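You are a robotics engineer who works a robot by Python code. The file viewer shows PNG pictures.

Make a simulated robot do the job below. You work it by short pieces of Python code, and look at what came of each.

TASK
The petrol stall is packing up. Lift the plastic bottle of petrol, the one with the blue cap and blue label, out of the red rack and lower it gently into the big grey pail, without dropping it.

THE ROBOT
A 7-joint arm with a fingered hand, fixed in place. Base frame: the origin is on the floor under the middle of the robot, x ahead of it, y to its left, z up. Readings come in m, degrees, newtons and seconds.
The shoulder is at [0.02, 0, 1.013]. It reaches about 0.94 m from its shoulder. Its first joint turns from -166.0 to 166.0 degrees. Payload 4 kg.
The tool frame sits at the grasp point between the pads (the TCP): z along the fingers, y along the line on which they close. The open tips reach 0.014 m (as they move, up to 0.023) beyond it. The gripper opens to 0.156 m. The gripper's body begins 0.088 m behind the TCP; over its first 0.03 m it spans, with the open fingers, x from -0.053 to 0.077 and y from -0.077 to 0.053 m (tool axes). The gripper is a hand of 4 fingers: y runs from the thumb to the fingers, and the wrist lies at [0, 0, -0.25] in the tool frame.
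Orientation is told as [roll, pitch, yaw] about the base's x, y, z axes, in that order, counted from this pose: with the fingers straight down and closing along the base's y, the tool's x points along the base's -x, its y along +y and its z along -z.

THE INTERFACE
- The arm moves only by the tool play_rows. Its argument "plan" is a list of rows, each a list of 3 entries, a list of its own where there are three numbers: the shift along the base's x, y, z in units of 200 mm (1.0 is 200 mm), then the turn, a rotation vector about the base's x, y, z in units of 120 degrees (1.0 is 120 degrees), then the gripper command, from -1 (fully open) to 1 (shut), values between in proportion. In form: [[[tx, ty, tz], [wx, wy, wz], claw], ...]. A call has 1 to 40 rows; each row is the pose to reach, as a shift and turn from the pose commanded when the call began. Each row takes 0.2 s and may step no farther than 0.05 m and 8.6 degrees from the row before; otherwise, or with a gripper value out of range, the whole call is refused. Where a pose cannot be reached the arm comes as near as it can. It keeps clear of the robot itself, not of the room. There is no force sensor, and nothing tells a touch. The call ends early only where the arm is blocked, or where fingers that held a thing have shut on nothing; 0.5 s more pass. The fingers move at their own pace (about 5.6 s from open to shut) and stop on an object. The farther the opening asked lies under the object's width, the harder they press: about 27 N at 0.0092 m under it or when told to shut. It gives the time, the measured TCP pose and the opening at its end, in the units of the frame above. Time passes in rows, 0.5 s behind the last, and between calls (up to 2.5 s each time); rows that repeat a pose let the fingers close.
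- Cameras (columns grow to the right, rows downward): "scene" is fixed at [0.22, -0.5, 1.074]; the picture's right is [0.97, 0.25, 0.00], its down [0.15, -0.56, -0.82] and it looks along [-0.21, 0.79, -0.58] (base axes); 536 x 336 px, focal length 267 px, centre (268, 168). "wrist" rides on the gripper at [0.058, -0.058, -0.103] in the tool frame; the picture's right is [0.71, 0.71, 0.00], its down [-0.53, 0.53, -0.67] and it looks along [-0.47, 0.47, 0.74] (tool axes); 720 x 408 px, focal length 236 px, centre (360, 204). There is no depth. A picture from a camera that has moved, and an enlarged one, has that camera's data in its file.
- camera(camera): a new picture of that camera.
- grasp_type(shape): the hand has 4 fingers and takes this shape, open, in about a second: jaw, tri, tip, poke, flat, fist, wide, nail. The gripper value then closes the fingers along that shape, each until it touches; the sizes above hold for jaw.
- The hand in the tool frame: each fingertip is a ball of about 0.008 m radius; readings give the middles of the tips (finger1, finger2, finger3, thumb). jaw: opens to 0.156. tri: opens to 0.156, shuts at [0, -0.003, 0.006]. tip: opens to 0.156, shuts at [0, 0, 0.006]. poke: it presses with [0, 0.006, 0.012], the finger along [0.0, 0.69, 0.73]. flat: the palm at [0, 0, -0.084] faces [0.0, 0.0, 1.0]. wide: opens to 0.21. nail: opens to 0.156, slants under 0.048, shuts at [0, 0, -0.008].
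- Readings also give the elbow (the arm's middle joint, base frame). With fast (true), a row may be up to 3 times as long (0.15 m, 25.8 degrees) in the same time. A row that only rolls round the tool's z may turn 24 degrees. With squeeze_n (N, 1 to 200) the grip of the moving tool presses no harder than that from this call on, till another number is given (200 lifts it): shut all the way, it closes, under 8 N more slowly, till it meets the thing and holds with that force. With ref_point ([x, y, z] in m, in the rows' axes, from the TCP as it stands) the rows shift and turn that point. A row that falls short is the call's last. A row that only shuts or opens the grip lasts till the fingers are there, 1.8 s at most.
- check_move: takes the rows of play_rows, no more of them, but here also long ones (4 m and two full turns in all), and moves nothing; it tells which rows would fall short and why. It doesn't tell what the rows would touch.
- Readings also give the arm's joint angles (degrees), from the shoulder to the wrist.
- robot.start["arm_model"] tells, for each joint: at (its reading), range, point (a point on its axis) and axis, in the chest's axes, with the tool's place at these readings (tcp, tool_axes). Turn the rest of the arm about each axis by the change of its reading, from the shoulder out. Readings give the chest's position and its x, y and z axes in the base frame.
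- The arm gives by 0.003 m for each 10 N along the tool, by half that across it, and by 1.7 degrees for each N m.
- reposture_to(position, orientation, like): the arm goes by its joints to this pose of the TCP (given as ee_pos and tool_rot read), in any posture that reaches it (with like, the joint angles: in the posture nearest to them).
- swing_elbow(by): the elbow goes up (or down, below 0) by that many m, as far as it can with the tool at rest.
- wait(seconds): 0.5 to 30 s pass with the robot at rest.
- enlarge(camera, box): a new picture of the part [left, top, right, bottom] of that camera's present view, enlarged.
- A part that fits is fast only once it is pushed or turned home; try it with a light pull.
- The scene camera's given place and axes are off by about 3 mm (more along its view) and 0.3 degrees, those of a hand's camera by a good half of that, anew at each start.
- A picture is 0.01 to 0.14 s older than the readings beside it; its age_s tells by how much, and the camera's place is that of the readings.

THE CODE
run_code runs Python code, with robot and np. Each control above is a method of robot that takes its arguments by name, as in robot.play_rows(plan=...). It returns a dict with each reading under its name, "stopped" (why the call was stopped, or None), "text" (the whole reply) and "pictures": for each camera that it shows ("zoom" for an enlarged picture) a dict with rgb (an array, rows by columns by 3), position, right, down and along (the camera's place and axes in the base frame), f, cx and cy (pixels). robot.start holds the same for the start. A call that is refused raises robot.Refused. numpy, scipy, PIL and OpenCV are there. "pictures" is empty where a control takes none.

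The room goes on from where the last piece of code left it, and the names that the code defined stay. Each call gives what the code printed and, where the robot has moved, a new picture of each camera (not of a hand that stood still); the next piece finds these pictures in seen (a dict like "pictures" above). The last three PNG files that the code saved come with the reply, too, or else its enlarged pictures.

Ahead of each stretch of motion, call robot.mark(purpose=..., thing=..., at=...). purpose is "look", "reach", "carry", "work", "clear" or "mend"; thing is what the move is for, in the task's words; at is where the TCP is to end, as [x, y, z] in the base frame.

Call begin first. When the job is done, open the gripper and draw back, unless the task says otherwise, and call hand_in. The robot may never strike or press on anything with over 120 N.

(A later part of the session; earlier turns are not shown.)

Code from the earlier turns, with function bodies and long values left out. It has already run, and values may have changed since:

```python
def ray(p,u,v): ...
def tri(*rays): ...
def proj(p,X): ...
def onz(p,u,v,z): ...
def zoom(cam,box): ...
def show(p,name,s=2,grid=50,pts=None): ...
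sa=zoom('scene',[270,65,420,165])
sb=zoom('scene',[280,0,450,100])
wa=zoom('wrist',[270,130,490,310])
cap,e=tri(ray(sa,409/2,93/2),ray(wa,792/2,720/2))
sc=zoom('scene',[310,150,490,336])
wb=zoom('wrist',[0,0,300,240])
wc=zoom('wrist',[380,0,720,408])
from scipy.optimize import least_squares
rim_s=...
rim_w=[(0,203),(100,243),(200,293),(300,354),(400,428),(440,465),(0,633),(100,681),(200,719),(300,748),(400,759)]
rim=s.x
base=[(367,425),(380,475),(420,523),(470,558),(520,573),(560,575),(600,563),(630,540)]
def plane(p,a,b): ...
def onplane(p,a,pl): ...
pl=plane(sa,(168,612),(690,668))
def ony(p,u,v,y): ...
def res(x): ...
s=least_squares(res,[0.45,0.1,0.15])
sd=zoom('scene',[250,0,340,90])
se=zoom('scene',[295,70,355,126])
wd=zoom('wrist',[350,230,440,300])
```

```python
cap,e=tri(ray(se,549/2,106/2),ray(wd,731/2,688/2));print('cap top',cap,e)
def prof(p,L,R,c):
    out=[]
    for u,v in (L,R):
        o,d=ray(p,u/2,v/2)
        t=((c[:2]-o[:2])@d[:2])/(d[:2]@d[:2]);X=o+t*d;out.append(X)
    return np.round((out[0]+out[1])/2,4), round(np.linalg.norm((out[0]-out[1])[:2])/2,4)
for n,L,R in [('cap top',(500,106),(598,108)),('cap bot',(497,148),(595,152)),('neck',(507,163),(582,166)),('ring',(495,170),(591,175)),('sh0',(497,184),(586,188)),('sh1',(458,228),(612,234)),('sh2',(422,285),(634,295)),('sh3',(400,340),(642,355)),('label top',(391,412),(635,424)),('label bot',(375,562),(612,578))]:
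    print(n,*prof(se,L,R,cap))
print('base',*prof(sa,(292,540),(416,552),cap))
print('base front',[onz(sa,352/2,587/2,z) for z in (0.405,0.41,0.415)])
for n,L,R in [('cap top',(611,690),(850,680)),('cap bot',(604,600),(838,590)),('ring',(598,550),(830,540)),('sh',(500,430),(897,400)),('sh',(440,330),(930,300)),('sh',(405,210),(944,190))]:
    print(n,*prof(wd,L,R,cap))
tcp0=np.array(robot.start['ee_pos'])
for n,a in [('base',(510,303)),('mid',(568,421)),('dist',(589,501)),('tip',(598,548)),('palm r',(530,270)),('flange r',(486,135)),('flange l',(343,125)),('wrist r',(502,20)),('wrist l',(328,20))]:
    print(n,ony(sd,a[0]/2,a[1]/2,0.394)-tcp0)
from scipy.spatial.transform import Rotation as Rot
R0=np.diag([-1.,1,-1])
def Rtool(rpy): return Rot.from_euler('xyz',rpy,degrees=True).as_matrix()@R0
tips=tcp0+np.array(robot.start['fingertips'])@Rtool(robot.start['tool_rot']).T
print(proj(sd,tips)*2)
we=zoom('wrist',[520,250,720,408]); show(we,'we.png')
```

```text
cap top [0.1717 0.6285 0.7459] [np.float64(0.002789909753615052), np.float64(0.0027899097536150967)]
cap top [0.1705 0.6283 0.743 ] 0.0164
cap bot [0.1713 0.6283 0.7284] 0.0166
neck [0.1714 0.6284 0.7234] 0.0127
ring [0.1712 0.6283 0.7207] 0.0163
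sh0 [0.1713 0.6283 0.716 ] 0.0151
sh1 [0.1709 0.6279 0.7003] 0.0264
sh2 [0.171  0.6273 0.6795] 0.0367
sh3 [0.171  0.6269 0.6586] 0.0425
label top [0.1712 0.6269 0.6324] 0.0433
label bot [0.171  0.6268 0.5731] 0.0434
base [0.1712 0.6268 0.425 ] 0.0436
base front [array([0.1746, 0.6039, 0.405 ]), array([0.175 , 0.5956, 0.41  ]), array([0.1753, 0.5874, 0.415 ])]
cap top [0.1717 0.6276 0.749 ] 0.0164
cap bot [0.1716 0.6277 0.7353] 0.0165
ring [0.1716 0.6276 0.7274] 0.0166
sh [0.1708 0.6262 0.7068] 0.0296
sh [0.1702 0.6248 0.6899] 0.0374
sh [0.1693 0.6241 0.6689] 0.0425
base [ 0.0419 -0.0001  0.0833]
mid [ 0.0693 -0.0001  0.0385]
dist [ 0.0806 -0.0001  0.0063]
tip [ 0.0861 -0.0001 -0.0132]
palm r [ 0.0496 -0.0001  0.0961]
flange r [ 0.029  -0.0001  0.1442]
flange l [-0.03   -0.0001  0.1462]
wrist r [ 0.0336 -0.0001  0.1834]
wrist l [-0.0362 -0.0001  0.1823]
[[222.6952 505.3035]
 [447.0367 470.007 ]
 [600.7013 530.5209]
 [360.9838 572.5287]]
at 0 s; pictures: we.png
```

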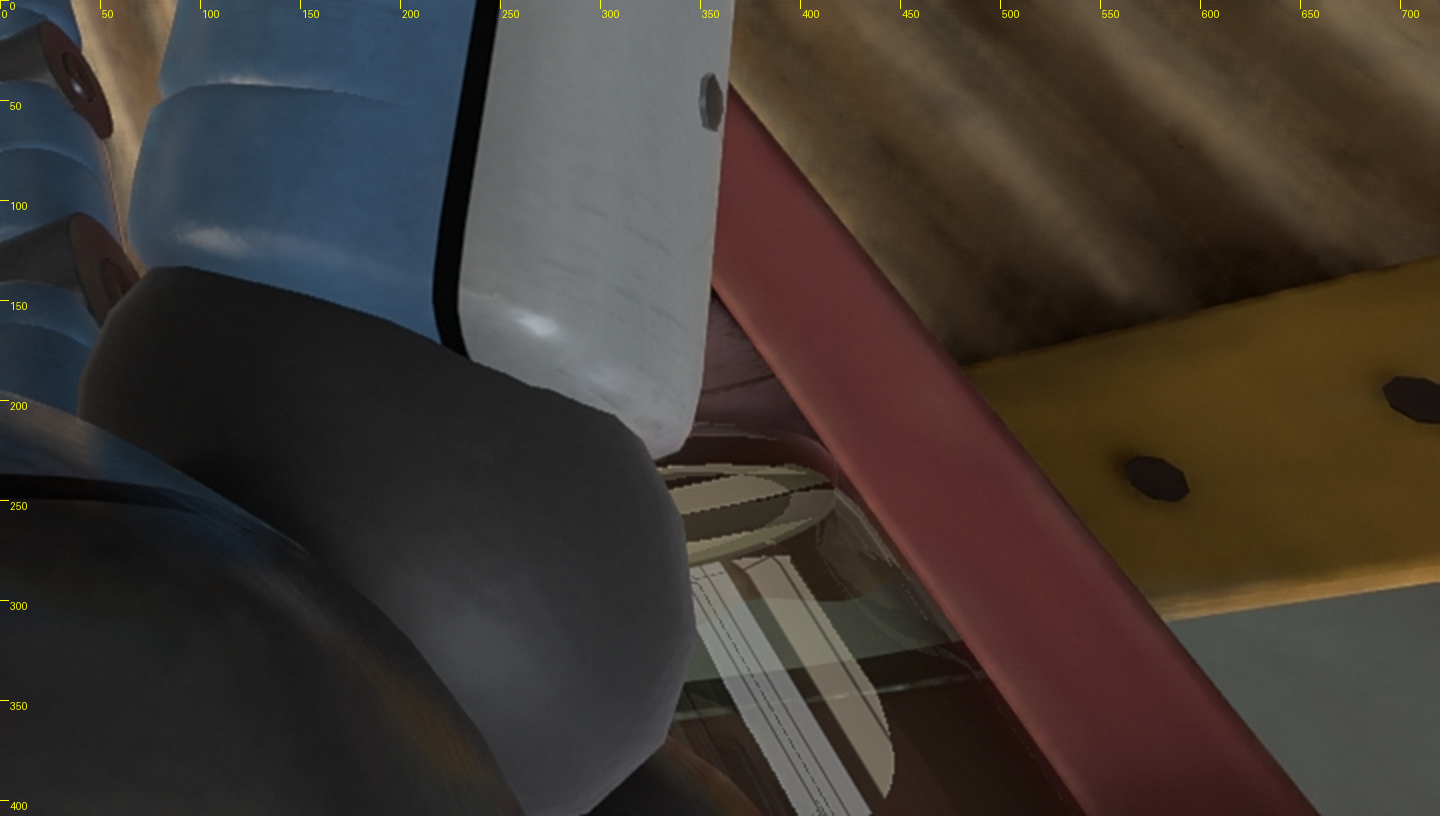

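```python
import time
from scipy.ndimage import map_coordinates
# finger model: table over closing fraction
Lk=np.array([0.055,0.034,0.020])
ss=np.linspace(0,1,101)
ang=np.radians(np.outer(1-ss,[32,19,15])+np.outer(ss,[-2,-29,-42]))
JR=0.04+np.concatenate([np.zeros((101,1)),np.cumsum(Lk*np.sin(ang),1)],1)
JZ=-0.093+np.concatenate([np.zeros((101,1)),np.cumsum(Lk*np.cos(ang),1)],1)
print(JR[::25],JZ[::25])
tipr=JR[::-1,3]
PR=[np.polyfit(JR[:,3],JR[:,j],3) for j in range(4)];PZ=[np.polyfit(JR[:,3],JZ[:,j],3) for j in range(4)]
PR=np.array(PR);PZ=np.array(PZ)
def polysdf(P):
    g=0.0005;rr,hh=np.meshgrid(np.arange(0,0.2,g),np.arange(-0.4,0.2,g),indexing='ij')
    Q=np.stack([rr,hh],-1);best=np.full(rr.shape,9.);ins=np.ones(rr.shape,bool)
    for a,b in zip(P[:-1],P[1:]):
        a=np.array(a);b=np.array(b);t=np.clip((Q-a)@(b-a)/((b-a)@(b-a)),0,1)
        best=np.minimum(best,np.linalg.norm(Q-a-t[...,None]*(b-a),axis=-1))
        n=np.array([-(b-a)[1],(b-a)[0]]);ins&=((Q-a)@n<0)
    D=np.where(ins,-best,best);G=np.stack(np.gradient(D,g),-1);G/=np.linalg.norm(G,axis=-1,keepdims=True)+1e-9
    return np.concatenate([D[...,None],G],-1)
capP=[(0,0),(0.0165,0),(0.0165,-0.017),(0,-0.017)]
bodP=[(0,-0.027),(0.014,-0.027),(0.0255,-0.043),(0.036,-0.0635),(0.042,-0.084),(0.0435,-0.1),(0.0435,-0.33),(0,-0.33)]
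SD=np.stack([polysdf(capP),polysdf(bodP)])
def sim(th,py,pz,mu,F,rcmd,T=4.0,m=1.05):
    # hand fixed; TCP at (py,pz) from the cap top's first place; returns history
    N=len(th);dt=4e-4;k=9000.;kt=7000.
    ez=np.stack([0*th,np.sin(th),-np.cos(th)],-1);eu=np.stack([0*th,np.cos(th),np.sin(th)],-1);ex=np.array([1.,0,0])
    er=np.stack([(ex+eu),(ex-eu)],1)/np.sqrt(2);tcp=np.stack([0*th,py,pz],-1)
    hc=0.205;c=np.tile([0,0,-hc],(N,1));v=np.zeros((N,3));a=np.zeros(N);w=np.zeros(N);I=m*0.0056
    r=np.full((N,2),0.086);rd=np.zeros((N,2));U=np.zeros((N,2,2,2,3));Us=np.zeros((N,2))
    ts=np.linspace(0,1,7);H=[];pi=np.arange(2)[None,None,None,:]
    def look(X,pidx):
        sh=(N,)+(1,)*(X.ndim-2);d=X-c.reshape(sh+(3,));ca=np.cos(a).reshape(sh);sa_=np.sin(a).reshape(sh)
        yb=d[...,1]*ca+d[...,2]*sa_;h=-d[...,1]*sa_+d[...,2]*ca-hc;rho=np.hypot(d[...,0],yb)
        i=np.clip(np.rint(rho/0.0005),0,399).astype(int);j=np.clip(np.rint((h+0.4)/0.0005),0,1199).astype(int)
        s=SD[pidx,i,j];D=s[...,0]+s[...,1]*(rho-i*0.0005)+s[...,2]*(h+0.4-j*0.0005)
        ny=s[...,1]*yb/rho
        return D,np.stack([s[...,1]*d[...,0]/rho,ny*ca-s[...,2]*sa_,ny*sa_+s[...,2]*ca],-1)
    for it in range(int(T/dt)):
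        t=it*dt
        pw=np.stack([r**3,r**2,r,1+0*r],-1);dp=np.stack([3*r**2,2*r,1+0*r,0*r],-1)
        J=tcp[:,None,None]+(pw@PR.T)[...,None]*er[:,:,None]+(pw@PZ.T)[...,None]*ez[:,None,None]
        dJ=(dp@PR.T)[...,None]*er[:,:,None]+(dp@PZ.T)[...,None]*ez[:,None,None]
        A=J[:,:,1:3,None];B=J[:,:,2:4,None]
        if it%10==0:
            X=A[...,None,:]+(B-A)[...,None,:]*ts[:,None]
            D,_=look(X,pi[...,None]);tt=ts[D.argmin(-1)][...,None]
        X=A+(B-A)*tt;dX=dJ[:,:,1:3,None]*(1-tt)+dJ[:,:,2:4,None]*tt
        D,n=look(X,pi);pen=0.0085-D;C=X-n*D[...,None]-c[:,None,None,None]
        W=w[:,None,None,None]
        vr=v[:,None,None,None]+np.stack([0*C[...,0],-W*C[...,2],W*C[...,1]],-1)-dX*rd[:,:,None,None,None]
        vn=(vr*n).sum(-1);fn=np.where(pen>0,np.maximum(k*pen+15*vn,0),0)
        vt=vr-vn[...,None]*n;U+=vt*dt;U-=(U*n).sum(-1,keepdims=True)*n
        lim=mu[:,None,None,None]*fn;U*=np.minimum(1,lim/(kt*np.linalg.norm(U,axis=-1)+1e-9))[...,None]
        ft=-kt*U-10*vt;ft*=np.minimum(1,lim/(np.linalg.norm(ft,axis=-1)+1e-9))[...,None]
        f=-fn[...,None]*n+ft
        Fb=2*f.sum((1,2,3));Fb[:,0]=0;Tq=2*(C[...,1]*f[...,2]-C[...,2]*f[...,1]).sum((1,2,3))
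        Q=-(f*dX).sum((2,3,4))
        rc=np.maximum(0.086-0.09*t,rcmd)[:,None]
        rd=(rd+dt/0.15*(Q+np.clip(5900*(rc-r),-F[:,None],F[:,None])))/(1+dt*80/0.15);r=np.clip(r+rd*dt,0.006,0.11)
        zs=-0.33-max(0,t-1.2)*0.1
        for q,sg in enumerate((-1,1)):
            cy=sg*0.036*np.cos(a)+0.125*np.sin(a);cz=sg*0.036*np.sin(a)-0.125*np.cos(a)
            p_=zs-c[:,2]-cz;fz=np.where(p_>0,np.maximum(3e4*p_-80*(v[:,2]+w*cy),0),0)
            Us[:,q]=np.clip(Us[:,q]+(v[:,1]-w*cz)*dt,-0.6*fz/1e4,0.6*fz/1e4);fy=-1e4*Us[:,q]
            Fb[:,1]+=fy;Fb[:,2]+=fz;Tq+=cy*fz-cz*fy
        ph=np.radians(np.interp(t,[1.8,2.4,2.8,3.4],[0,22,22,0]))
        Fb+=m*9.81*np.array([0,-np.sin(ph),-np.cos(ph)])*np.interp(t,[3.4,3.7],[1,1.5])
        v+=Fb/m*dt;v*=1-dt*1.0;w+=(Tq-0.03*w)/I*dt;c=c+v*dt;a=a+w*dt
        if it%500==499: H.append(np.c_[np.degrees(a),c[:,1]-hc*np.sin(a),c[:,2]+hc*np.cos(a),r])
    return np.array(H)
import itertools
def run(cases):
    # case: theta, u (hand-up offset of the neck point from the tool axis), t (tool z of the neck point), mu, F, rcmd
    C=np.array(cases,float);th=np.radians(C[:,0]);u=C[:,1];t=C[:,2]
    py=-(u*np.cos(th)+t*np.sin(th));pz=-0.022-(u*np.sin(th)-t*np.cos(th))
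    H=sim(th,py,pz,C[:,3],C[:,4],C[:,5])
    for i,cs in enumerate(cases):
        print(cs,' | '.join('DROP' if H[j,i,2]<-0.06 else '%4.0f y%4.0f z%4.0f r%3.0f%3.0f'%(H[j,i,0],*(H[j,i,1:]*1000)) for j in (5,8,13,19)))
t0=time.time()
run([(th,u,t,mu,20,0.008) for th,u in ((50,0.022),(50,0.012),(55,0.0),(62,-0.012),(70,-0.022)) for t in (0.01,0.0,-0.01,-0.025) for mu in (0.6,1.0)])
print(time.time()-t0)
```

```text
[[0.04   0.0691 0.0802 0.0854]
 [0.04   0.0619 0.0661 0.0663]
 [0.04   0.0542 0.0513 0.0466]
 [0.04   0.0462 0.0363 0.027 ]
 [0.04   0.0381 0.0216 0.0082]] [[-0.093  -0.0464 -0.0142  0.0051]
 [-0.093  -0.0426 -0.0088  0.0112]
 [-0.093  -0.0399 -0.006   0.0134]
 [-0.093  -0.0384 -0.0058  0.0119]
 [-0.093  -0.038  -0.0083  0.0066]]
(50, 0.022, 0.01, 0.6, 20, 0.008)   -3 y  18 z   1 r  8  8 |   -0 y   2 z -60 r  8  8 | DROP | DROP
(50, 0.022, 0.01, 1.0, 20, 0.008)   -3 y  16 z  -0 r 18  8 |   -0 y   1 z -60 r  8  8 | DROP | DROP
(50, 0.022, 0.0, 0.6, 20, 0.008)   -6 y  34 z   2 r  8  8 | DROP | DROP | DROP
(50, 0.022, 0.0, 1.0, 20, 0.008)   -5 y  31 z   1 r 25  8 | DROP | DROP | DROP
(50, 0.022, -0.01, 0.6, 20, 0.008)   -8 y  49 z   1 r  8  8 |   -3 y  19 z -59 r  8  8 | DROP | DROP
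(50, 0.022, -0.01, 1.0, 20, 0.008)   -1 y   3 z  -0 r 33 59 |   -1 y   3 z  -1 r 32 59 |   -3 y   4 z  -1 r 32 59 |   -1 y   3 z  -1 r 32 59
(50, 0.022, -0.025, 0.6, 20, 0.008)   -0 y   2 z  -0 r 30 66 |    9 y -10 z -56 r  8 28 |  -25 y  -8 z -44 r  9 19 |   -6 y -16 z -42 r  8 17
(50, 0.022, -0.025, 1.0, 20, 0.008)   -1 y   3 z  -0 r 31 66 |   -1 y   3 z  -1 r 30 66 |   -2 y   4 z  -1 r 30 66 |   -1 y   3 z  -1 r 30 66
(50, 0.012, 0.01, 0.6, 20, 0.008)   -3 y  19 z   1 r  8  8 |   -1 y   3 z -60 r  8  8 | DROP | DROP
(50, 0.012, 0.01, 1.0, 20, 0.008)   -2 y  13 z   1 r 33 29 |    1 y  10 z  -3 r 31  8 |   -2 y  12 z  -3 r 31  8 |    4 y   9 z  -2 r 30  8
(50, 0.012, 0.0, 0.6, 20, 0.008)   -6 y  35 z   2 r  8  8 |    2 y -11 z -59 r  8  8 | DROP | DROP
(50, 0.012, 0.0, 1.0, 20, 0.008)   -1 y   3 z   0 r 27 53 |    1 y   2 z  -1 r 27 52 |   -1 y   3 z  -1 r 27 52 |    2 y   2 z  -1 r 26 51
(50, 0.012, -0.01, 0.6, 20, 0.008)   -1 y   8 z  -0 r 27 57 |   24 y  -8 z -17 r 20 39 |   22 y  -7 z -17 r 20 40 |   23 y  -8 z -17 r 20 40
(50, 0.012, -0.01, 1.0, 20, 0.008)   -1 y   2 z  -0 r 25 61 |    0 y   2 z  -1 r 24 60 |   -1 y   3 z  -1 r 24 61 |    1 y   1 z  -2 r 24 60
(50, 0.012, -0.025, 0.6, 20, 0.008)   -0 y   1 z  -0 r 21 68 |    4 y  -6 z -22 r  8 60 |    3 y  -5 z -22 r  8 61 | DROP
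(50, 0.012, -0.025, 1.0, 20, 0.008)   -1 y   2 z  -0 r 22 67 |   -0 y   2 z  -1 r 22 68 |   -2 y   3 z  -1 r 22 68 |   -0 y   1 z  -1 r 22 68
(55, 0.0, 0.01, 0.6, 20, 0.008)   -3 y  19 z   1 r 31  8 |    0 y  18 z  -1 r 30  8 |  -15 y  22 z  -5 r 29  8 | DROP
(55, 0.0, 0.01, 1.0, 20, 0.008)   -1 y   7 z   0 r 31 41 |    6 y   9 z  -2 r 31 12 |    4 y   9 z  -2 r 31 11 |    8 y   8 z  -2 r 31 12
(55, 0.0, 0.0, 0.6, 20, 0.008)   -1 y   4 z  -0 r 24 55 |   -6 y -13 z -25 r  8 27 |  -27 y  -6 z -24 r  8 27 |   -1 y -14 z -26 r  8 27
(55, 0.0, 0.0, 1.0, 20, 0.008)   -1 y   3 z   0 r 24 57 |   -1 y   2 z  -0 r 23 57 |   -2 y   3 z  -0 r 23 57 |   -0 y   2 z  -1 r 23 57
(55, 0.0, -0.01, 0.6, 20, 0.008)   -0 y   2 z  -0 r 18 62 |    4 y -14 z -44 r  8 23 |  -23 y -14 z -41 r  8 23 |   -4 y -15 z -43 r  8 23
(55, 0.0, -0.01, 1.0, 20, 0.008)   -1 y   3 z   0 r 18 62 |   -1 y   3 z  -0 r 18 62 |   -2 y   3 z  -0 r 18 63 |   -1 y   2 z  -0 r 18 62
(55, 0.0, -0.025, 0.6, 20, 0.008)   -0 y   1 z  -0 r  9 68 |    2 y  -0 z  -3 r  8 66 |    0 y   1 z  -3 r  8 66 | DROP
(55, 0.0, -0.025, 1.0, 20, 0.008)   -0 y   2 z  -0 r  9 68 |    1 y   0 z  -0 r  9 68 |   -0 y   1 z  -0 r  9 68 |    1 y   0 z  -1 r  9 68
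(62, -0.012, 0.01, 0.6, 20, 0.008)   -1 y   9 z  -0 r 27 31 |   -0 y   9 z -12 r  9 29 | DROP | DROP
(62, -0.012, 0.01, 1.0, 20, 0.008)   -1 y   2 z  -0 r 24 44 |    0 y  -5 z -11 r 11 30 |  -13 y  -2 z  -9 r 10 30 |   -2 y  -4 z -11 r 10 30
(62, -0.012, 0.0, 0.6, 20, 0.008)   -0 y   2 z  -0 r 19 49 |    2 y -14 z -12 r  8 23 |  -22 y  -7 z -10 r  8 23 |   -2 y -13 z -11 r  8 23
(62, -0.012, 0.0, 1.0, 20, 0.008)   -0 y   1 z  -0 r 19 52 |   -0 y -18 z -14 r  8 21 |  -23 y -12 z -12 r  8 21 |   -1 y -18 z -13 r  8 21
(62, -0.012, -0.01, 0.6, 20, 0.008)    1 y  -4 z  -0 r  9 47 |    1 y  -3 z -10 r  8 20 |   -8 y  -2 z  -8 r  9 18 |   -1 y  -4 z  -8 r  8 18
(62, -0.012, -0.01, 1.0, 20, 0.008)    2 y  -1 z   0 r 11 57 |    2 y  -1 z -15 r  9 24 |  -16 y   1 z -10 r  9 20 |   -2 y  -3 z  -9 r  8 19
(62, -0.012, -0.025, 0.6, 20, 0.008)   -0 y   1 z  -0 r  8 54 |    3 y  -1 z -14 r  8 13 |  -15 y   4 z  -9 r  8 10 |   -1 y  -3 z  -9 r  8 10
(62, -0.012, -0.025, 1.0, 20, 0.008)    1 y   0 z   1 r  8 57 |    2 y  -1 z   1 r  8 57 |   -4 y   6 z   1 r  8 57 |    2 y  -0 z  -0 r  8 56
(70, -0.022, 0.01, 0.6, 20, 0.008)    1 y  -1 z  -0 r 11 29 |    1 y  -1 z  -1 r 10 30 |  -16 y   2 z  -1 r  9 30 |   -3 y   0 z  -2 r  9 30
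(70, -0.022, 0.01, 1.0, 20, 0.008)    1 y  -1 z  -0 r 11 29 |    1 y  -1 z  -1 r 10 30 |  -11 y   2 z  -0 r 10 30 |   -1 y   0 z  -1 r  9 30
(70, -0.022, 0.0, 0.6, 20, 0.008)    2 y  -8 z   2 r  9 21 |    2 y  -8 z   3 r  9 20 |  -17 y  -8 z   7 r  9 16 |    2 y -18 z   8 r  8 12
(70, -0.022, 0.0, 1.0, 20, 0.008)    1 y  -1 z   0 r 13 24 |    2 y  -1 z  -0 r 13 24 |  -19 y  -1 z   4 r 12 21 |    0 y  -7 z   1 r 10 22
(70, -0.022, -0.01, 0.6, 20, 0.008)    2 y  -1 z   1 r  9 18 |    2 y  -1 z   1 r  9 19 |   -9 y  -0 z   4 r  9 16 |    0 y  -5 z   3 r  8 15
(70, -0.022, -0.01, 1.0, 20, 0.008)    1 y  -1 z   1 r  9 19 |    1 y  -1 z   1 r  9 19 |   -4 y   1 z   2 r  9 18 |    0 y  -1 z   1 r  9 18
(70, -0.022, -0.025, 0.6, 20, 0.008)    1 y  -0 z   0 r  8  9 |    1 y  -0 z   0 r  8  9 |  -20 y   5 z   2 r  8  9 |   -1 y  -1 z   0 r  8  9
(70, -0.022, -0.025, 1.0, 20, 0.008)    1 y  -0 z   0 r  8  9 |    1 y  -0 z   0 r  8  9 |  -22 y   6 z   2 r  8  9 |   -1 y  -1 z  -0 r  8 10
3.324733018875122
at 0 s; pictures: none, as the robot has not moved
```

```python
def scan(ths,us,tsv,mus,F,rc=0.008):
    cases=list(itertools.product(ths,us,tsv,mus))
    C=np.array(cases,float);th=np.radians(C[:,0]);u=C[:,1];t=C[:,2]
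    py=-(u*np.cos(th)+t*np.sin(th));pz=-0.022-(u*np.sin(th)-t*np.cos(th))
    H=sim(th,py,pz,C[:,3],F+0*th,rc+0*th)
    drop=H[19,:,2]<-0.06;rig=(np.abs(H[[8,13,19],:,0]).max(0)<7)&(H[19,:,2]>-0.008)
    ali=H[13,:,0]>5
    S=np.where(drop,'.',np.where(rig,'R',np.where(ali,'a','p'))).reshape(len(ths),len(us),len(tsv),len(mus))
    for i,a in enumerate(ths):
        print('theta',a,'F',F,'rc',rc,' t=',tsv,'mu',mus)
        for j,b in enumerate(us): print('  u %6.3f '%b,'  '.join(''.join(x) for x in S[i,j]))
t0=time.time()
for F in (13,27):
    scan([50,56],[0.024,0.02,0.016,0.012,0.008,0.004,0,-0.004],[-0.003,-0.008,-0.013,-0.018,-0.023,-0.03],[0.5,0.65,0.8,1.0],F)
print(time.time()-t0)
```

```text
theta 50 F 13 rc 0.008  t= [-0.003, -0.008, -0.013, -0.018, -0.023, -0.03] mu [0.5, 0.65, 0.8, 1.0]
  u  0.024  ...R  ..aR  .a.R  .a.R  .p.R  ...R
  u  0.020  ...R  ..pp  .a.R  ..pR  .p.R  ...R
  u  0.016  ..RR  .aRR  ..aR  .pp.  .ppp  .p..
  u  0.012  .aRR  .aaR  ...a  .p..  .pa.  .p.a
  u  0.008  .aRR  ..RR  .ppa  .ppa  .p.p  .p.R
  u  0.004  a.aR  ..RR  .paa  .ppp  .p.p  ...R
  u  0.000  ..pR  ...R  ..aR  .p.R  .p.R  .p.R
  u -0.004  .p.a  .ppR  .p.R  .p.R  .p..  ...R
theta 56 F 13 rc 0.008  t= [-0.003, -0.008, -0.013, -0.018, -0.023, -0.03] mu [0.5, 0.65, 0.8, 1.0]
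  u  0.024  ..aR  .apR  ...R  ...R  ...R  ...p
  u  0.020  .aRR  .apR  ..aR  ..p.  .pp.  ..pp
  u  0.016  .RRR  .aRR  ..ap  ..a.  ...p  ..pa
  u  0.012  .aRR  .aRR  ..aR  ...a  .p.a  ..pR
  u  0.008  .aRR  .RRR  ..RR  .p.a  .p.p  ..RR
  u  0.004  .RRR  ..RR  ..RR  ..pR  .p.R  ..RR
  u  0.000  ..RR  ..RR  ..RR  ..RR  ..RR  ..RR
  u -0.004  .ppR  .p.R  .p.R  ..RR  ...R  .p..
theta 50 F 27 rc 0.008  t= [-0.003, -0.008, -0.013, -0.018, -0.023, -0.03] mu [0.5, 0.65, 0.8, 1.0]
  u  0.024  ....  ...R  ..RR  .aRR  .pRR  p.RR
  u  0.020  ....  ...R  ..RR  .pRR  ..RR  papR
  u  0.016  ...R  ..aR  .aaR  .aRR  .aRR  paaR
  u  0.012  ...R  ..RR  .aaR  papR  .ppR  RpaR
  u  0.008  ..aR  .aRR  .aaR  ppap  .ppR  RRRR
  u  0.004  ..RR  .aRR  paRR  .ppR  .pRR  RRRR
  u  0.000  .aaR  paRR  paRR  .RRR  .RRR  RRRR
  u -0.004  .paR  ppRR  paRR  .RRR  .RRR  .RRR
theta 56 F 27 rc 0.008  t= [-0.003, -0.008, -0.013, -0.018, -0.023, -0.03] mu [0.5, 0.65, 0.8, 1.0]
  u  0.024  ..RR  ..RR  .pRR  paRR  .aRR  papR
  u  0.020  ...R  .pRR  .aRR  aaRR  .apR  paaR
  u  0.016  ..RR  .aRR  paRR  .apR  ppaR  RRap
  u  0.012  ..RR  .RRR  pRRR  .aaR  RpaR  RRRR
  u  0.008  .aRR  aRRR  ppRR  .aRR  .pRR  RRRR
  u  0.004  .aRR  pRRR  pRRR  .aRR  .RRR  RRRR
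  u  0.000  ppRR  paRR  paRR  .RRR  .RRR  RRRR
  u -0.004  ppaR  ppRR  paRR  .RRR  .RRR  pRRR
27.701776266098022
at 0 s; pictures: none, as the robot has not moved
```

```python
from scipy.spatial.transform import Slerp
def Rg(th,yaw=0):
    return (Rot.from_euler('z',yaw,degrees=True)*Rot.from_euler('x',th,degrees=True)*Rot.from_euler('z',-45,degrees=True)).as_matrix()@R0
cmd={'p':np.array([0.0195,0.394,0.8366]),'R':R0.copy(),'g':-1.0}
def torows(path):
    return [[((np.array(p)-cmd['p'])/0.2).tolist(),(Rot.from_matrix(R@cmd['R'].T).as_rotvec(degrees=True)/120).tolist(),float(g)] for p,R,g in path]
def ease(n,a=0.3):
    t=np.linspace(0,1,2001);v=np.minimum(1,np.minimum(t,1-t)/a);v=0.5-0.5*np.cos(np.pi*v);s=np.cumsum(v);s/=s[-1]
    return np.interp(np.arange(1,n+1)/n,t,s)
def line(p,R,g,n,a=0.3,fr=None):
    p0,Ra,g0=fr if fr else (cmd['p'],cmd['R'],cmd['g'])
    sl=Slerp([0,1],Rot.from_matrix([Ra,R]))
    return [(p0+(np.array(p)-p0)*s,sl(min(s,1)).as_matrix(),g0+(g-g0)*s) for s in ease(n,a)]
log=[]
def play(path,**kw):
    r=robot.play_rows(plan=torows(path),**kw)
    cmd['p'],cmd['R'],cmd['g']=np.array(path[-1][0]),path[-1][1],path[-1][2]
    print(r['text']);print('stopped',r['stopped'])
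    print('cmd',cmd['p'],'err',np.array(r['ee_pos'])-cmd['p'],'rot err',Rot.from_matrix(Rtool(r['tool_rot'])@cmd['R'].T).as_rotvec(degrees=True))
    log.append(r);return r
test=[([0.172,0.49,0.75],Rg(57),-1),([0.172,0.632,0.718],Rg(57),-1),([0.172,0.48,0.86],Rg(77),-1),([0.2,0.42,0.96],Rg(57,-10),-1),([0.50,0.14,0.96],Rg(57,-70),-1),([0.50,0.14,0.545],Rg(57,-70),-1)]
print(robot.check_move(plan=torows(test))['text'])
print(Rg(57)@np.array([0.058,-0.058,-0.103]))
```

```text
would fall short: row 4, 5, 6 (row 4: joint 4 at its end (1 is at the shoulder); short by 0.07 m and 14.0 degrees; another posture of the arm reaches the last pose)
fingertips at the last pose, as now bent (base frame): [[0.515, 0.21, 0.592], [0.557, 0.096, 0.592], [0.494, 0.073, 0.49], [0.453, 0.188, 0.49]]
[-0.082  -0.0864  0.0561]
at 0 s; pictures: scene, wrist
```

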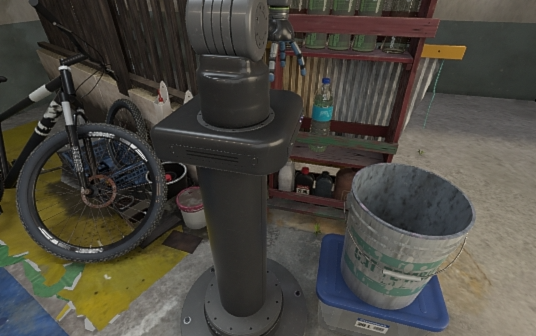

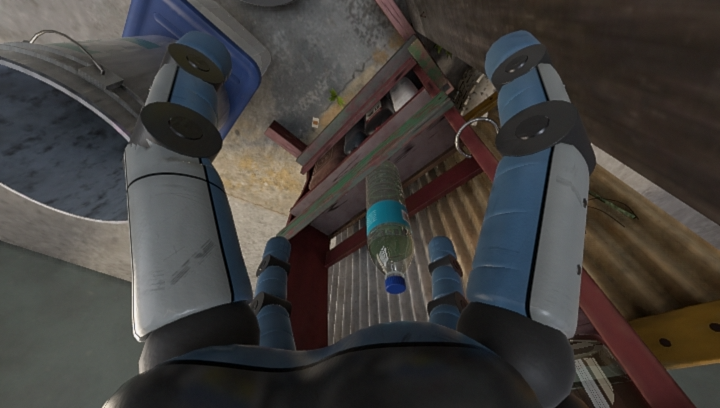

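```python
test=[([0.172,0.49,0.75],Rg(57),-1),([0.172,0.632,0.718],Rg(57),-1),([0.25,0.49,0.86],Rg(77),-1),([0.36,0.38,0.96],Rg(57,-10),-1),([0.50,0.15,0.96],Rg(57,-60),-1),([0.50,0.15,0.545],Rg(57,-60),-1)]
print(robot.check_move(plan=torows(test))['text'])
for p,R,g in test:
    w=np.array(p)-0.25*R[:,2];print(w,np.linalg.norm(w-[0.02,0,1.013]))
```

```text
every row is in reach
fingertips at the last pose, as now bent (base frame): [[0.503, 0.222, 0.592], [0.563, 0.116, 0.592], [0.506, 0.083, 0.49], [0.445, 0.189, 0.49]]
[0.172  0.2803 0.8862] 0.3431889825575626
[0.172  0.4223 0.8542] 0.4761290191371762
[0.25   0.2464 0.9162] 0.35068444286895833
[0.3236 0.1735 1.0962] 0.35943259195094523
[0.3184 0.0452 1.0962] 0.3130679081842371
[0.3184 0.0452 0.6812] 0.4485687409631167
at 0 s; pictures: scene, wrist
```

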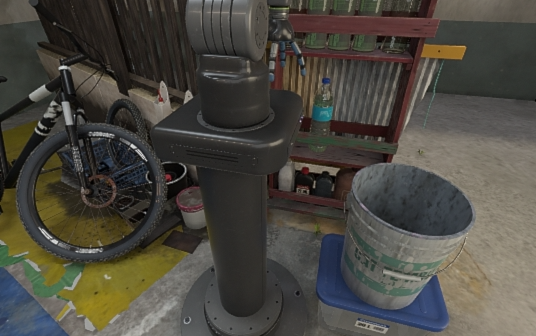

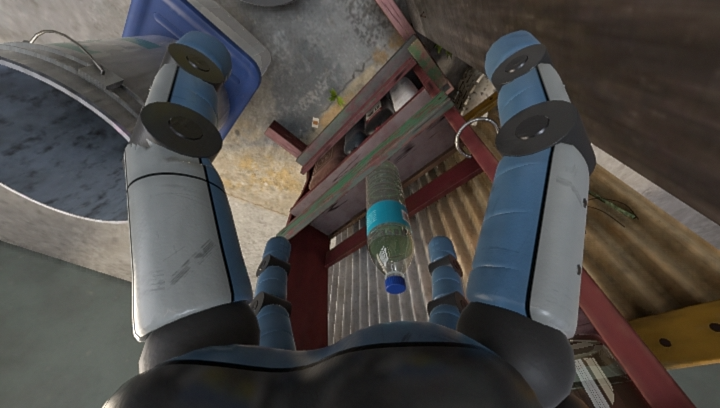

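```python
robot.mark(purpose='reach',thing='plastic bottle of petrol',at=[0.172,0.632,0.718])
r=play(line([0.172,0.505,0.742],Rg(57),-0.8,14))
```

```text
clock: 3.7
ee_pos: [0.1716, 0.5039, 0.742]
tool_rot: [47.4, 36.2, -28.6]
width: 0.1397
shape: jaw
fingertips: [[0.0781, 0.0004, 0.0058], [0.0007, 0.0778, 0.0072], [-0.0784, -0.0001, 0.0062], [0.0003, -0.078, 0.0065]]
joint angles: [2.9, 82.1, 63.3, 130.6, 10.2, -34.4, -47.8]
elbow: [0.3443, 0.0174, 1.0417]
joints allow a turn about the tool's z of: [270.0, -240.0]
chest position: [-0.001, -0.0016, 1.0131]
chest axes: [[1.0, 0.0, 0.0], [0.0, 1.0, 0.0], [0.0, 0.0, 1.0]]
stopped None
cmd [0.172 0.505 0.742] err [-0.0004 -0.0011  0.    ] rot err [-0.1076 -0.1376 -0.0045]
at 4 s; pictures: scene, wrist
```

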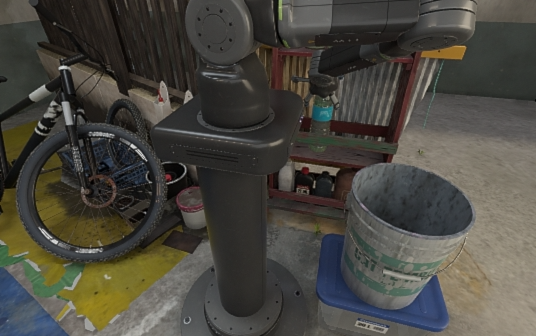

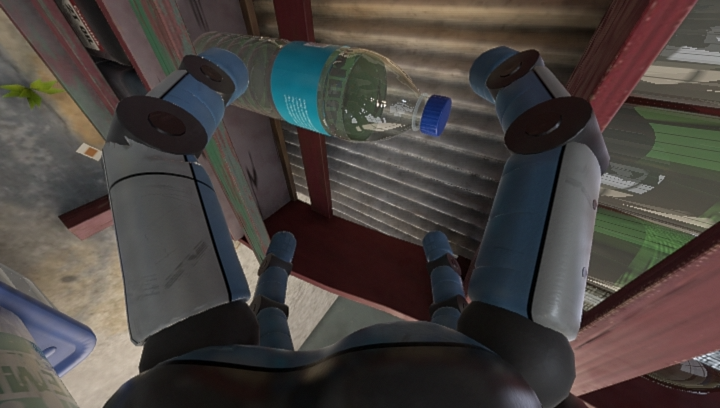

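```python
W1=seen['wrist'];S1=seen['scene']
print({a:b for a,b in W1.items() if a!='rgb'})
w1a=zoom('wrist',[310,50,480,160]); show(w1a,'w1a.png')
w1b=zoom('wrist',[420,0,720,300]); show(w1b,'w1b.png')
w1c=zoom('wrist',[60,0,400,290]); show(w1c,'w1c.png')
```

```text
{'position': array([0.0885, 0.4181, 0.7989]), 'right': array([-0.0006,  0.5455,  0.8381]), 'down': array([ 0.7438, -0.5599,  0.365 ]), 'along': array([ 0.6683,  0.6236, -0.4055]), 'f': 235.6, 'cx': 360.0, 'cy': 204.0, 'age_s': 0.053}
at 4 s; pictures: w1a.png, w1b.png, w1c.png
```

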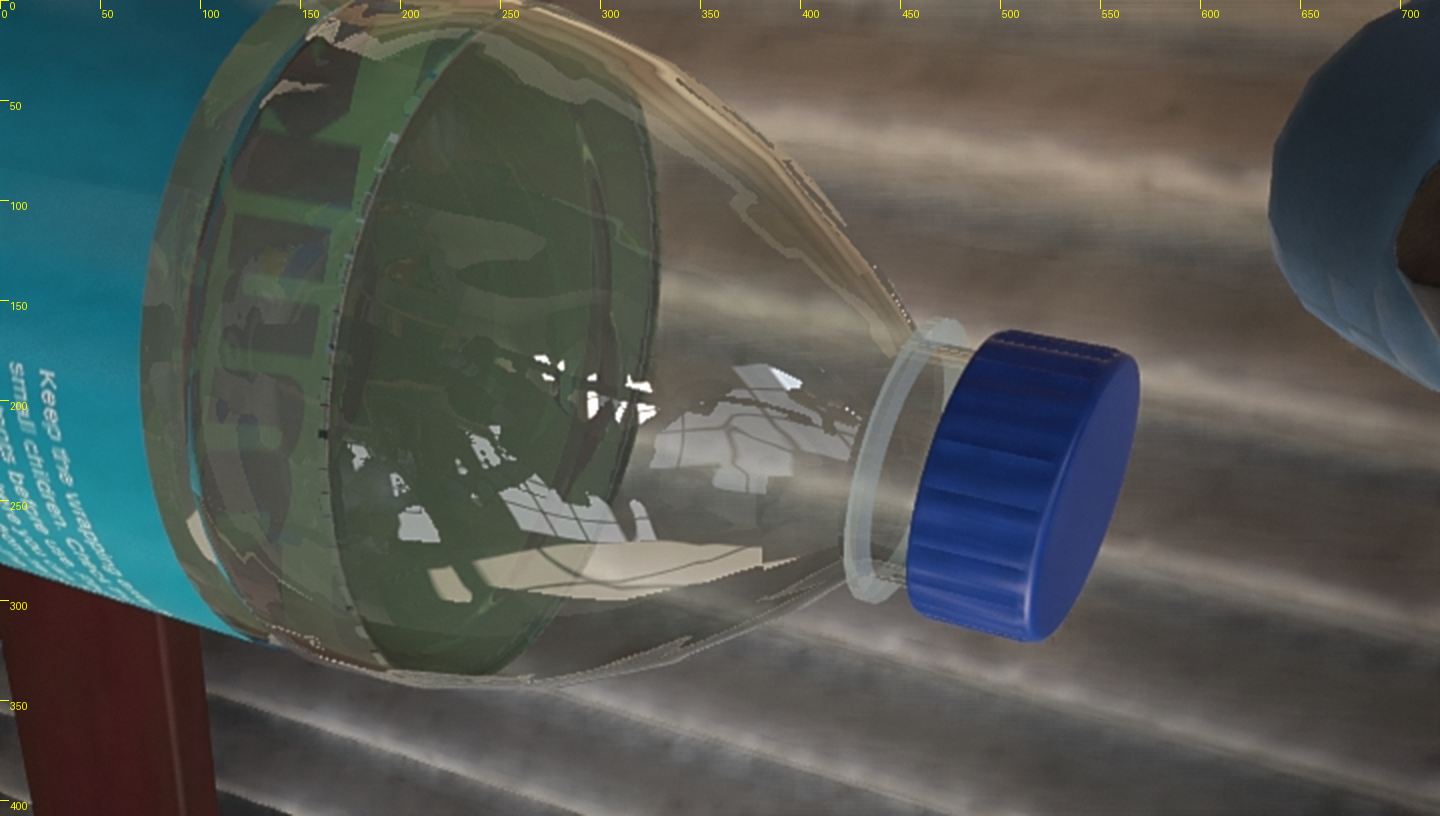

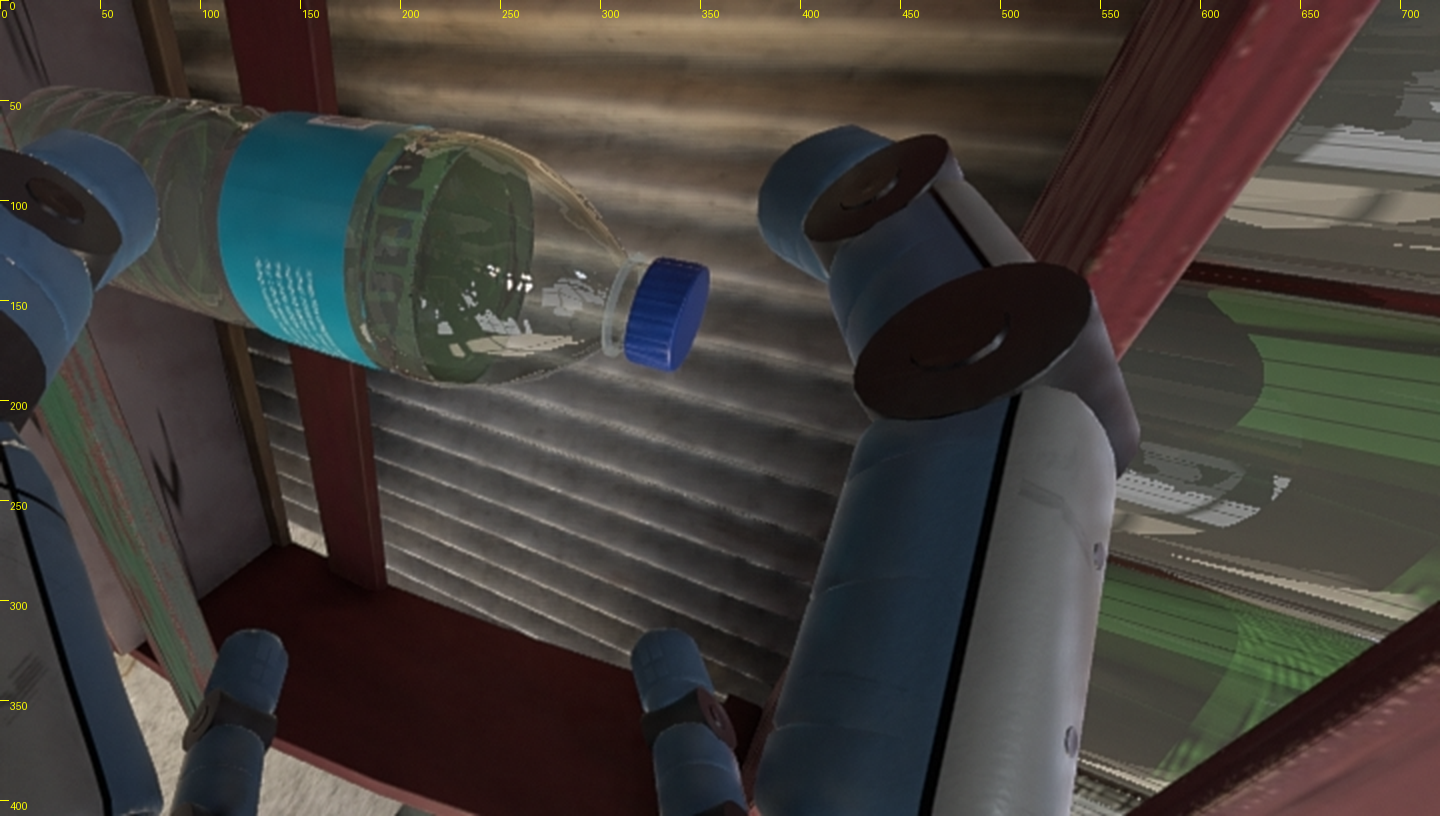

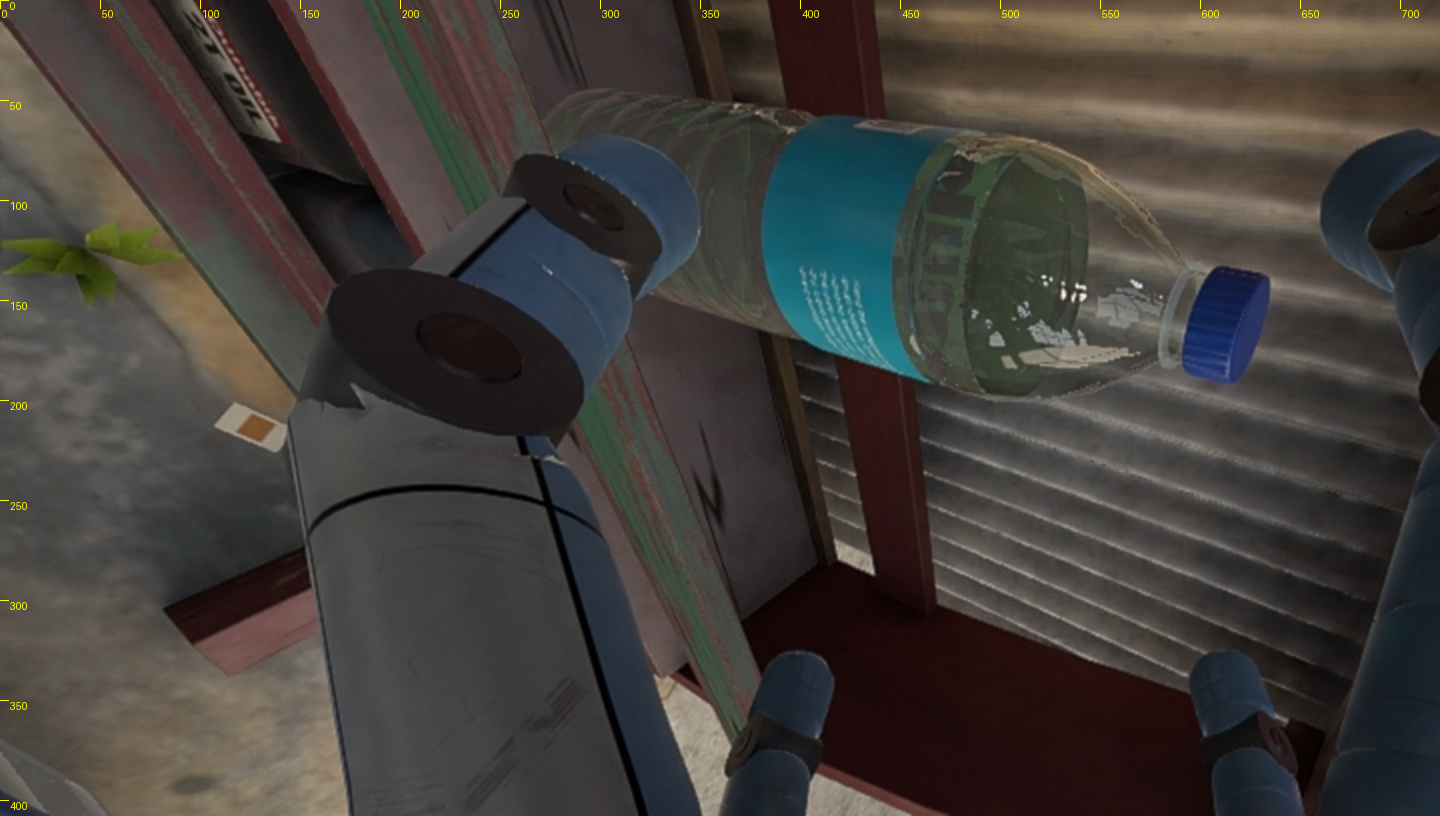

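```python
rc1=ray(w1a,1084/2,497/2);rc0=ray(wd,731/2,688/2);rcs=ray(se,549/2,106/2)
print(tri(rc1,rc0),tri(rc1,rc0,rcs))
c1=tri(rc1,rc0)[0]
for n,L,R in [('cap top',(1126,352),(1036,641)),('cap bot',(1005,330),(925,614)),('ring',(948,319),(868,601))]:
    print(n,*prof(w1a,L,R,c1))
pl=plane(sb,(40,348),(836,397));pl2=(pl[0]+[0,0,0.006],pl[1])
for q in (pl,pl2):
    print('upper shelf front bottom',[onplane(w1b,a,q) for a in [(1247,0),(1085,266)]])
pl=plane(sb,(40,324),(838,369));pl2=(pl[0]+[0,0,0.006],pl[1])
for q in (pl,pl2):
    print('upper shelf front top',[onplane(w1b,a,q) for a in [(1378,0),(1120,355)]])
pl=plane(sb,(90,198),(973,237));pl2=(pl[0]+[0,0,0.006],pl[1])
print('upper rail front bottom',[onplane(w1b,a,pl2) for a in [(1440,668),(1200,816)]])
pl=plane(sa,(225,446),(893,526));pl2=(pl[0]+[0,0,0.006],pl[1])
for q in (pl,pl2,plane(wa,(310,494),(915,0))):
    print('rail top back',[onplane(w1c,a,q) for a in [(489,0),(630,345),(760,665)]])
print('knot',tri(ray(w1c,708/2,485/2),ray(wa,508/2,355/2)))
print('label on floor',tri(ray(w1c,257/2,428/2),ray(wb,1072/2,416/2)))
print('shelf corner',tri(ray(w1c,820/2,565/2),ray(wa,485/2,478/2)))
print('shelf front corner',tri(ray(w1c,663/2,676/2),ray(wa,311/2,372/2)))
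```

```text
(array([0.1686, 0.6247, 0.7508]), [np.float64(0.000990281596846752), np.float64(0.0009902815968466908)]) (array([0.1707, 0.6281, 0.7473]), [np.float64(0.0024474081719844743), np.float64(0.002189477628751014), np.float64(0.00377635946043418)])
cap top [0.168  0.6237 0.7501] 0.0159
cap bot [0.1681 0.6237 0.7362] 0.016
ring [0.1681 0.6236 0.7291] 0.0161
upper shelf front bottom [array([0.091 , 0.6029, 0.8308]), array([0.1319, 0.6016, 0.831 ])]
upper shelf front bottom [array([0.0912, 0.6182, 0.8334]), array([0.1354, 0.6167, 0.8337])]
upper shelf front top [array([0.0908, 0.6015, 0.8453]), array([0.1474, 0.6019, 0.8452])]
upper shelf front top [array([0.091 , 0.6146, 0.8486]), array([0.1516, 0.6149, 0.8485])]
upper rail front bottom [array([0.1939, 0.5973, 0.9228]), array([0.2578, 0.5968, 0.9227])]
rail top back [array([0.0933, 0.5487, 0.5319]), array([0.1972, 0.5505, 0.5308]), array([0.3965, 0.5534, 0.5291])]
rail top back [array([0.0931, 0.5448, 0.54  ]), array([0.1939, 0.5466, 0.5389]), array([0.3872, 0.5493, 0.5372])]
rail top back [array([0.0934, 0.5519, 0.5255]), array([0.2141, 0.5712, 0.4891]), array([0.527 , 0.6108, 0.4147])]
knot (array([0.2275, 0.5266, 0.5935]), [np.float64(0.0009225627868414386), np.float64(0.0009225627868412869)])
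label on floor (array([ 0.3699,  0.4869, -0.0023]), [np.float64(0.0008628294258847801), np.float64(0.0008628294258847025)])
shelf corner (array([0.4317, 0.6643, 0.4578]), [np.float64(2.6684531712808447e-05), np.float64(2.668453171283129e-05)])
shelf front corner (array([0.4905, 0.5461, 0.3939]), [np.float64(0.0011242068423625445), np.float64(0.0011242068423626072)])
at 4 s; pictures: none, as the robot has not moved
```

```python
def toolcam(p):
    q=dict(p);q['position']=np.array([0.0585,-0.0585,-0.103]);q['right']=np.array([0.7071,0.7071,0]);q['down']=np.array([-0.5257,0.5257,-0.6687]);q['along']=np.array([-0.4729,0.4729,0.7434]);return q
for hw in (0.009,0.010):
    print('W0',ony(toolcam(wc),1065/2,253/2,-hw),ony(toolcam(wc),1033/2,130/2,-hw))
    print('W1',ony(toolcam(w1b),962/2,335/2,-hw),ony(toolcam(w1b),870/2,186/2,-hw))
print('upper shelf right end',[ony(sb,836/2,397/2,y) for y in (0.6,0.61,0.62)])
# side panel's front inner edge
pl=plane(sb,(930,60),(775,660))
print('side front edge',[onplane(w1b,a,pl) for a in [(280,738),(455,816)]])
s1=zoom('scene',[270,20,420,130]); show(s1,'s1.png',pts=np.array(r['ee_pos'])+np.array(r['fingertips'])@Rtool(r['tool_rot']).T)
```

```text
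W0 [ 0.0717 -0.009  -0.0447] [ 0.0825 -0.009  -0.0139]
W1 [ 0.0737 -0.009  -0.0461] [ 0.0809 -0.009  -0.0132]
W0 [ 0.0714 -0.01   -0.0459] [ 0.082  -0.01   -0.0157]
W1 [ 0.0734 -0.01   -0.0472] [ 0.0804 -0.01   -0.015 ]
upper shelf right end [array([0.4688, 0.6   , 0.8307]), array([0.4711, 0.61  , 0.8285]), array([0.4734, 0.62  , 0.8262])]
side front edge [array([0.4729, 0.5532, 0.5643]), array([0.4718, 0.5722, 0.6946])]
at 4 s; pictures: s1.png
```

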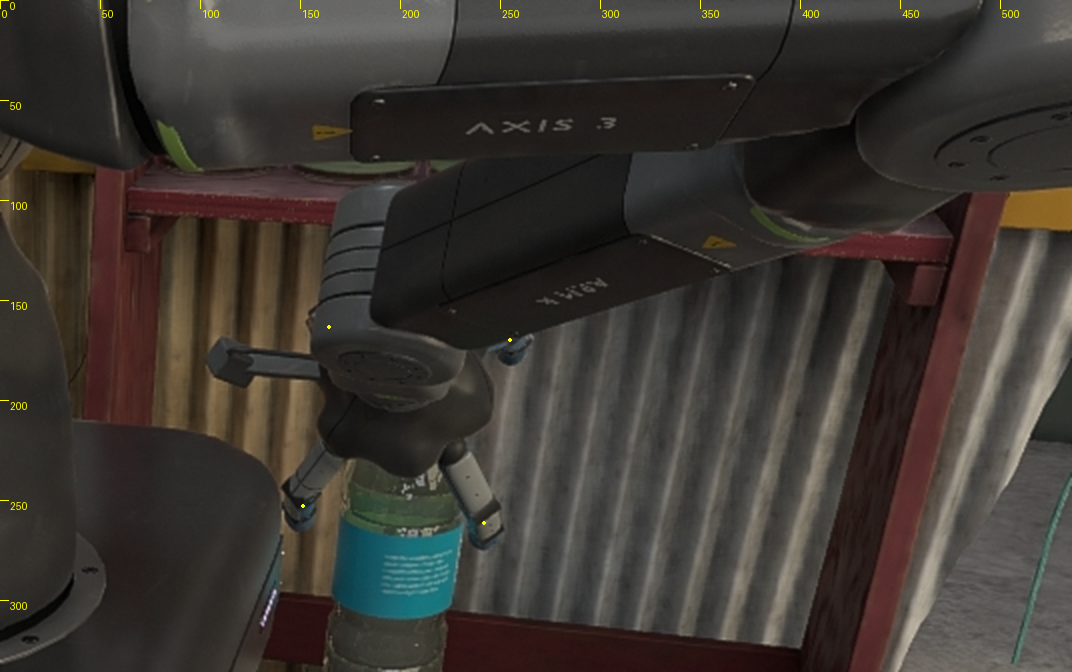

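```python
rs=np.linspace(0.006,0.086,41);JR=[];JZ=[];x0=[0.2,0.6]
def ff(x):
    an=np.array([x[0],x[0]-x[1],x[0]-1.8*x[1]]);return 0.041+np.r_[0,np.cumsum(Lk*np.sin(an))],-0.0915+np.r_[0,np.cumsum(Lk*np.cos(an))]
for rr in rs:
    x0=least_squares(lambda x:[(ff(x)[0][3]-rr)*100,(ff(x)[1][3]-0.006)*100],x0).x
    a_,b_=ff(x0);JR.append(a_);JZ.append(b_)
JR=np.array(JR);JZ=np.array(JZ);print(JR[::9],JZ[::9])
PR=np.array([np.polyfit(rs,JR[:,j],3) for j in range(4)]);PZ=np.array([np.polyfit(rs,JZ[:,j],3) for j in range(4)])
capP=[(0,0),(0.016,0),(0.016,-0.016),(0,-0.016)]
bodP=[(0,-0.025),(0.013,-0.025),(0.0255,-0.043),(0.0355,-0.0635),(0.0415,-0.084),(0.043,-0.1),(0.043,-0.33),(0,-0.33)]
SD=np.stack([polysdf(capP),polysdf(bodP)])
for F in (14,27):
    scan([46,51,56],[0.02,0.016,0.012,0.008,0.004,0,-0.004,-0.008],[0.002,-0.003,-0.008,-0.013,-0.018,-0.025,-0.035],[0.5,0.65,0.8,1.0],F)
```

```text
[[0.041  0.0378 0.0213 0.006 ]
 [0.041  0.0529 0.0396 0.024 ]
 [0.041  0.0638 0.0559 0.042 ]
 [0.041  0.0709 0.0699 0.06  ]
 [0.041  0.0734 0.0805 0.078 ]] [[-0.0915 -0.0366 -0.0069  0.006 ]
 [-0.0915 -0.0378 -0.0065  0.006 ]
 [-0.0915 -0.0415 -0.0084  0.006 ]
 [-0.0915 -0.0454 -0.0114  0.006 ]
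 [-0.0915 -0.0471 -0.0138  0.006 ]]
theta 46 F 14 rc 0.008  t= [0.002, -0.003, -0.008, -0.013, -0.018, -0.025, -0.035] mu [0.5, 0.65, 0.8, 1.0]
  u  0.020  ....  ....  ....  ...R  ..aR  .a.R  ...R
  u  0.016  ....  ....  ...p  ..aR  ..a.  ..pR  ..pp
  u  0.012  ....  ....  ...p  ..ap  .aa.  ..p.  ..a.
  u  0.008  ...p  ...a  ..aa  .aap  ..ap  ..p.  p.p.
  u  0.004  ...a  ...a  .aaR  ..aa  ..pp  ..p.  ..p.
  u  0.000  ..pa  ..aa  .aaa  ..aa  ..pp  ..p.  ....
  u -0.004  .paa  .a.R  ..pa  ..aR  ....  ....  ....
  u -0.008  .aaa  ..pp  ..pp  ..pR  ....  ...p  ...p
theta 51 F 14 rc 0.008  t= [0.002, -0.003, -0.008, -0.013, -0.018, -0.025, -0.035] mu [0.5, 0.65, 0.8, 1.0]
  u  0.020  ....  ....  ...R  ..aR  .a.R  ..pR  ...p
  u  0.016  ....  ...a  ...R  ..ap  ..a.  ....  ...a
  u  0.012  ....  ...a  ..aR  .aap  ..aa  ....  ..pp
  u  0.008  ....  ..aa  .aRR  ..aa  ...p  ...p  ..RR
  u  0.004  ...a  ..aa  .aaR  ...a  ..p.  ....  ..RR
  u  0.000  ..pa  ..ap  ...a  ..aa  ...R  ....  ..RR
  u -0.004  ..aa  ...R  ...a  ..pR  ....  ....  ...p
  u -0.008  ...a  ...p  ...p  ....  ....  ....  ....
theta 56 F 14 rc 0.008  t= [0.002, -0.003, -0.008, -0.013, -0.018, -0.025, -0.035] mu [0.5, 0.65, 0.8, 1.0]
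  u  0.020  ....  ...R  ..RR  .apR  ..pR  ....  ..pa
  u  0.016  ....  ...R  ..RR  ..ap  ....  ....  ..pp
  u  0.012  ...a  ..aR  .aRR  ..aa  ..p.  ....  ..RR
  u  0.008  ...a  ..aR  .aRR  ..aa  ...p  ...p  ..RR
  u  0.004  ...a  .aaR  ..aR  ..pa  ...p  ....  ..RR
  u  0.000  ..aa  .aaR  ...a  ...R  ...R  ....  ..pp
  u -0.004  .aaa  ...a  ....  ...R  ...R  ....  ....
  u -0.008  .p.a  ....  ....  ...p  ....  ....  ..p.
theta 46 F 27 rc 0.008  t= [0.002, -0.003, -0.008, -0.013, -0.018, -0.025, -0.035] mu [0.5, 0.65, 0.8, 1.0]
  u  0.020  ....  ....  ....  ....  ...R  ..RR  .pRR
  u  0.016  ....  ....  ....  ...a  ...R  .aRR  pppR
  u  0.012  ...a  ....  ....  ...R  ..aR  .a.R  ppaR
  u  0.008  ..aa  ...a  ...R  ...R  ..aR  .ppp  RppR
  u  0.004  .aaa  ..aa  ...R  ..aR  .app  p.pR  .RRR
  u  0.000  .aaa  ..aa  ..aa  .aaR  .aaR  ppRR  pRRR
  u -0.004  .aaa  .aaa  .aaa  .aaR  papR  pRRR  .RRR
  u -0.008  aaaa  .aaa  .aaa  papR  p.RR  .ppR  .ppp
theta 51 F 27 rc 0.008  t= [0.002, -0.003, -0.008, -0.013, -0.018, -0.025, -0.035] mu [0.5, 0.65, 0.8, 1.0]
  u  0.020  ....  ....  ....  ...R  ..RR  .aRR  papR
  u  0.016  ....  ....  ....  ...R  .aaR  .apR  RppR
  u  0.012  ....  ....  ...R  ..aR  .aaR  pp.R  RRRR
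  u  0.008  ...a  ...a  ...R  ..aR  .aap  pppp  RRRR
  u  0.004  ...a  ...a  ..aR  .aaR  paaR  ppRR  RRRR
  u  0.000  ..aa  ..aa  ..aa  .aaR  paRR  pRRR  RRRR
  u -0.004  .aaa  ..aa  .paa  paaR  p.RR  pRRR  .ppp
  u -0.008  ..aa  .app  ppaa  paRR  .RRR  .ppp  pppp
theta 56 F 27 rc 0.008  t= [0.002, -0.003, -0.008, -0.013, -0.018, -0.025, -0.035] mu [0.5, 0.65, 0.8, 1.0]
  u  0.020  ....  ....  ...R  ..RR  .aRR  .ppR  RppR
  u  0.016  ....  ....  ...R  ..RR  .aRR  .ppR  RRRR
  u  0.012  ....  ...R  ..aR  .aaR  .apR  .ppR  RRRR
  u  0.008  ....  ...R  ..RR  .aaR  .ppp  .ppR  RRRR
  u  0.004  ...p  ...a  .aaR  .aaR  .RRR  .RRR  RRRR
  u  0.000  ...a  ..aa  .aaa  .aaR  .RRR  .RRR  RRRR
  u -0.004  ..aa  .paR  .paa  .RRR  .RRR  .RRR  .ppp
  u -0.008  ..pa  .ppp  .pRp  ppRR  .RRR  .ppp  ..pp
at 4 s; pictures: none, as the robot has not moved
```

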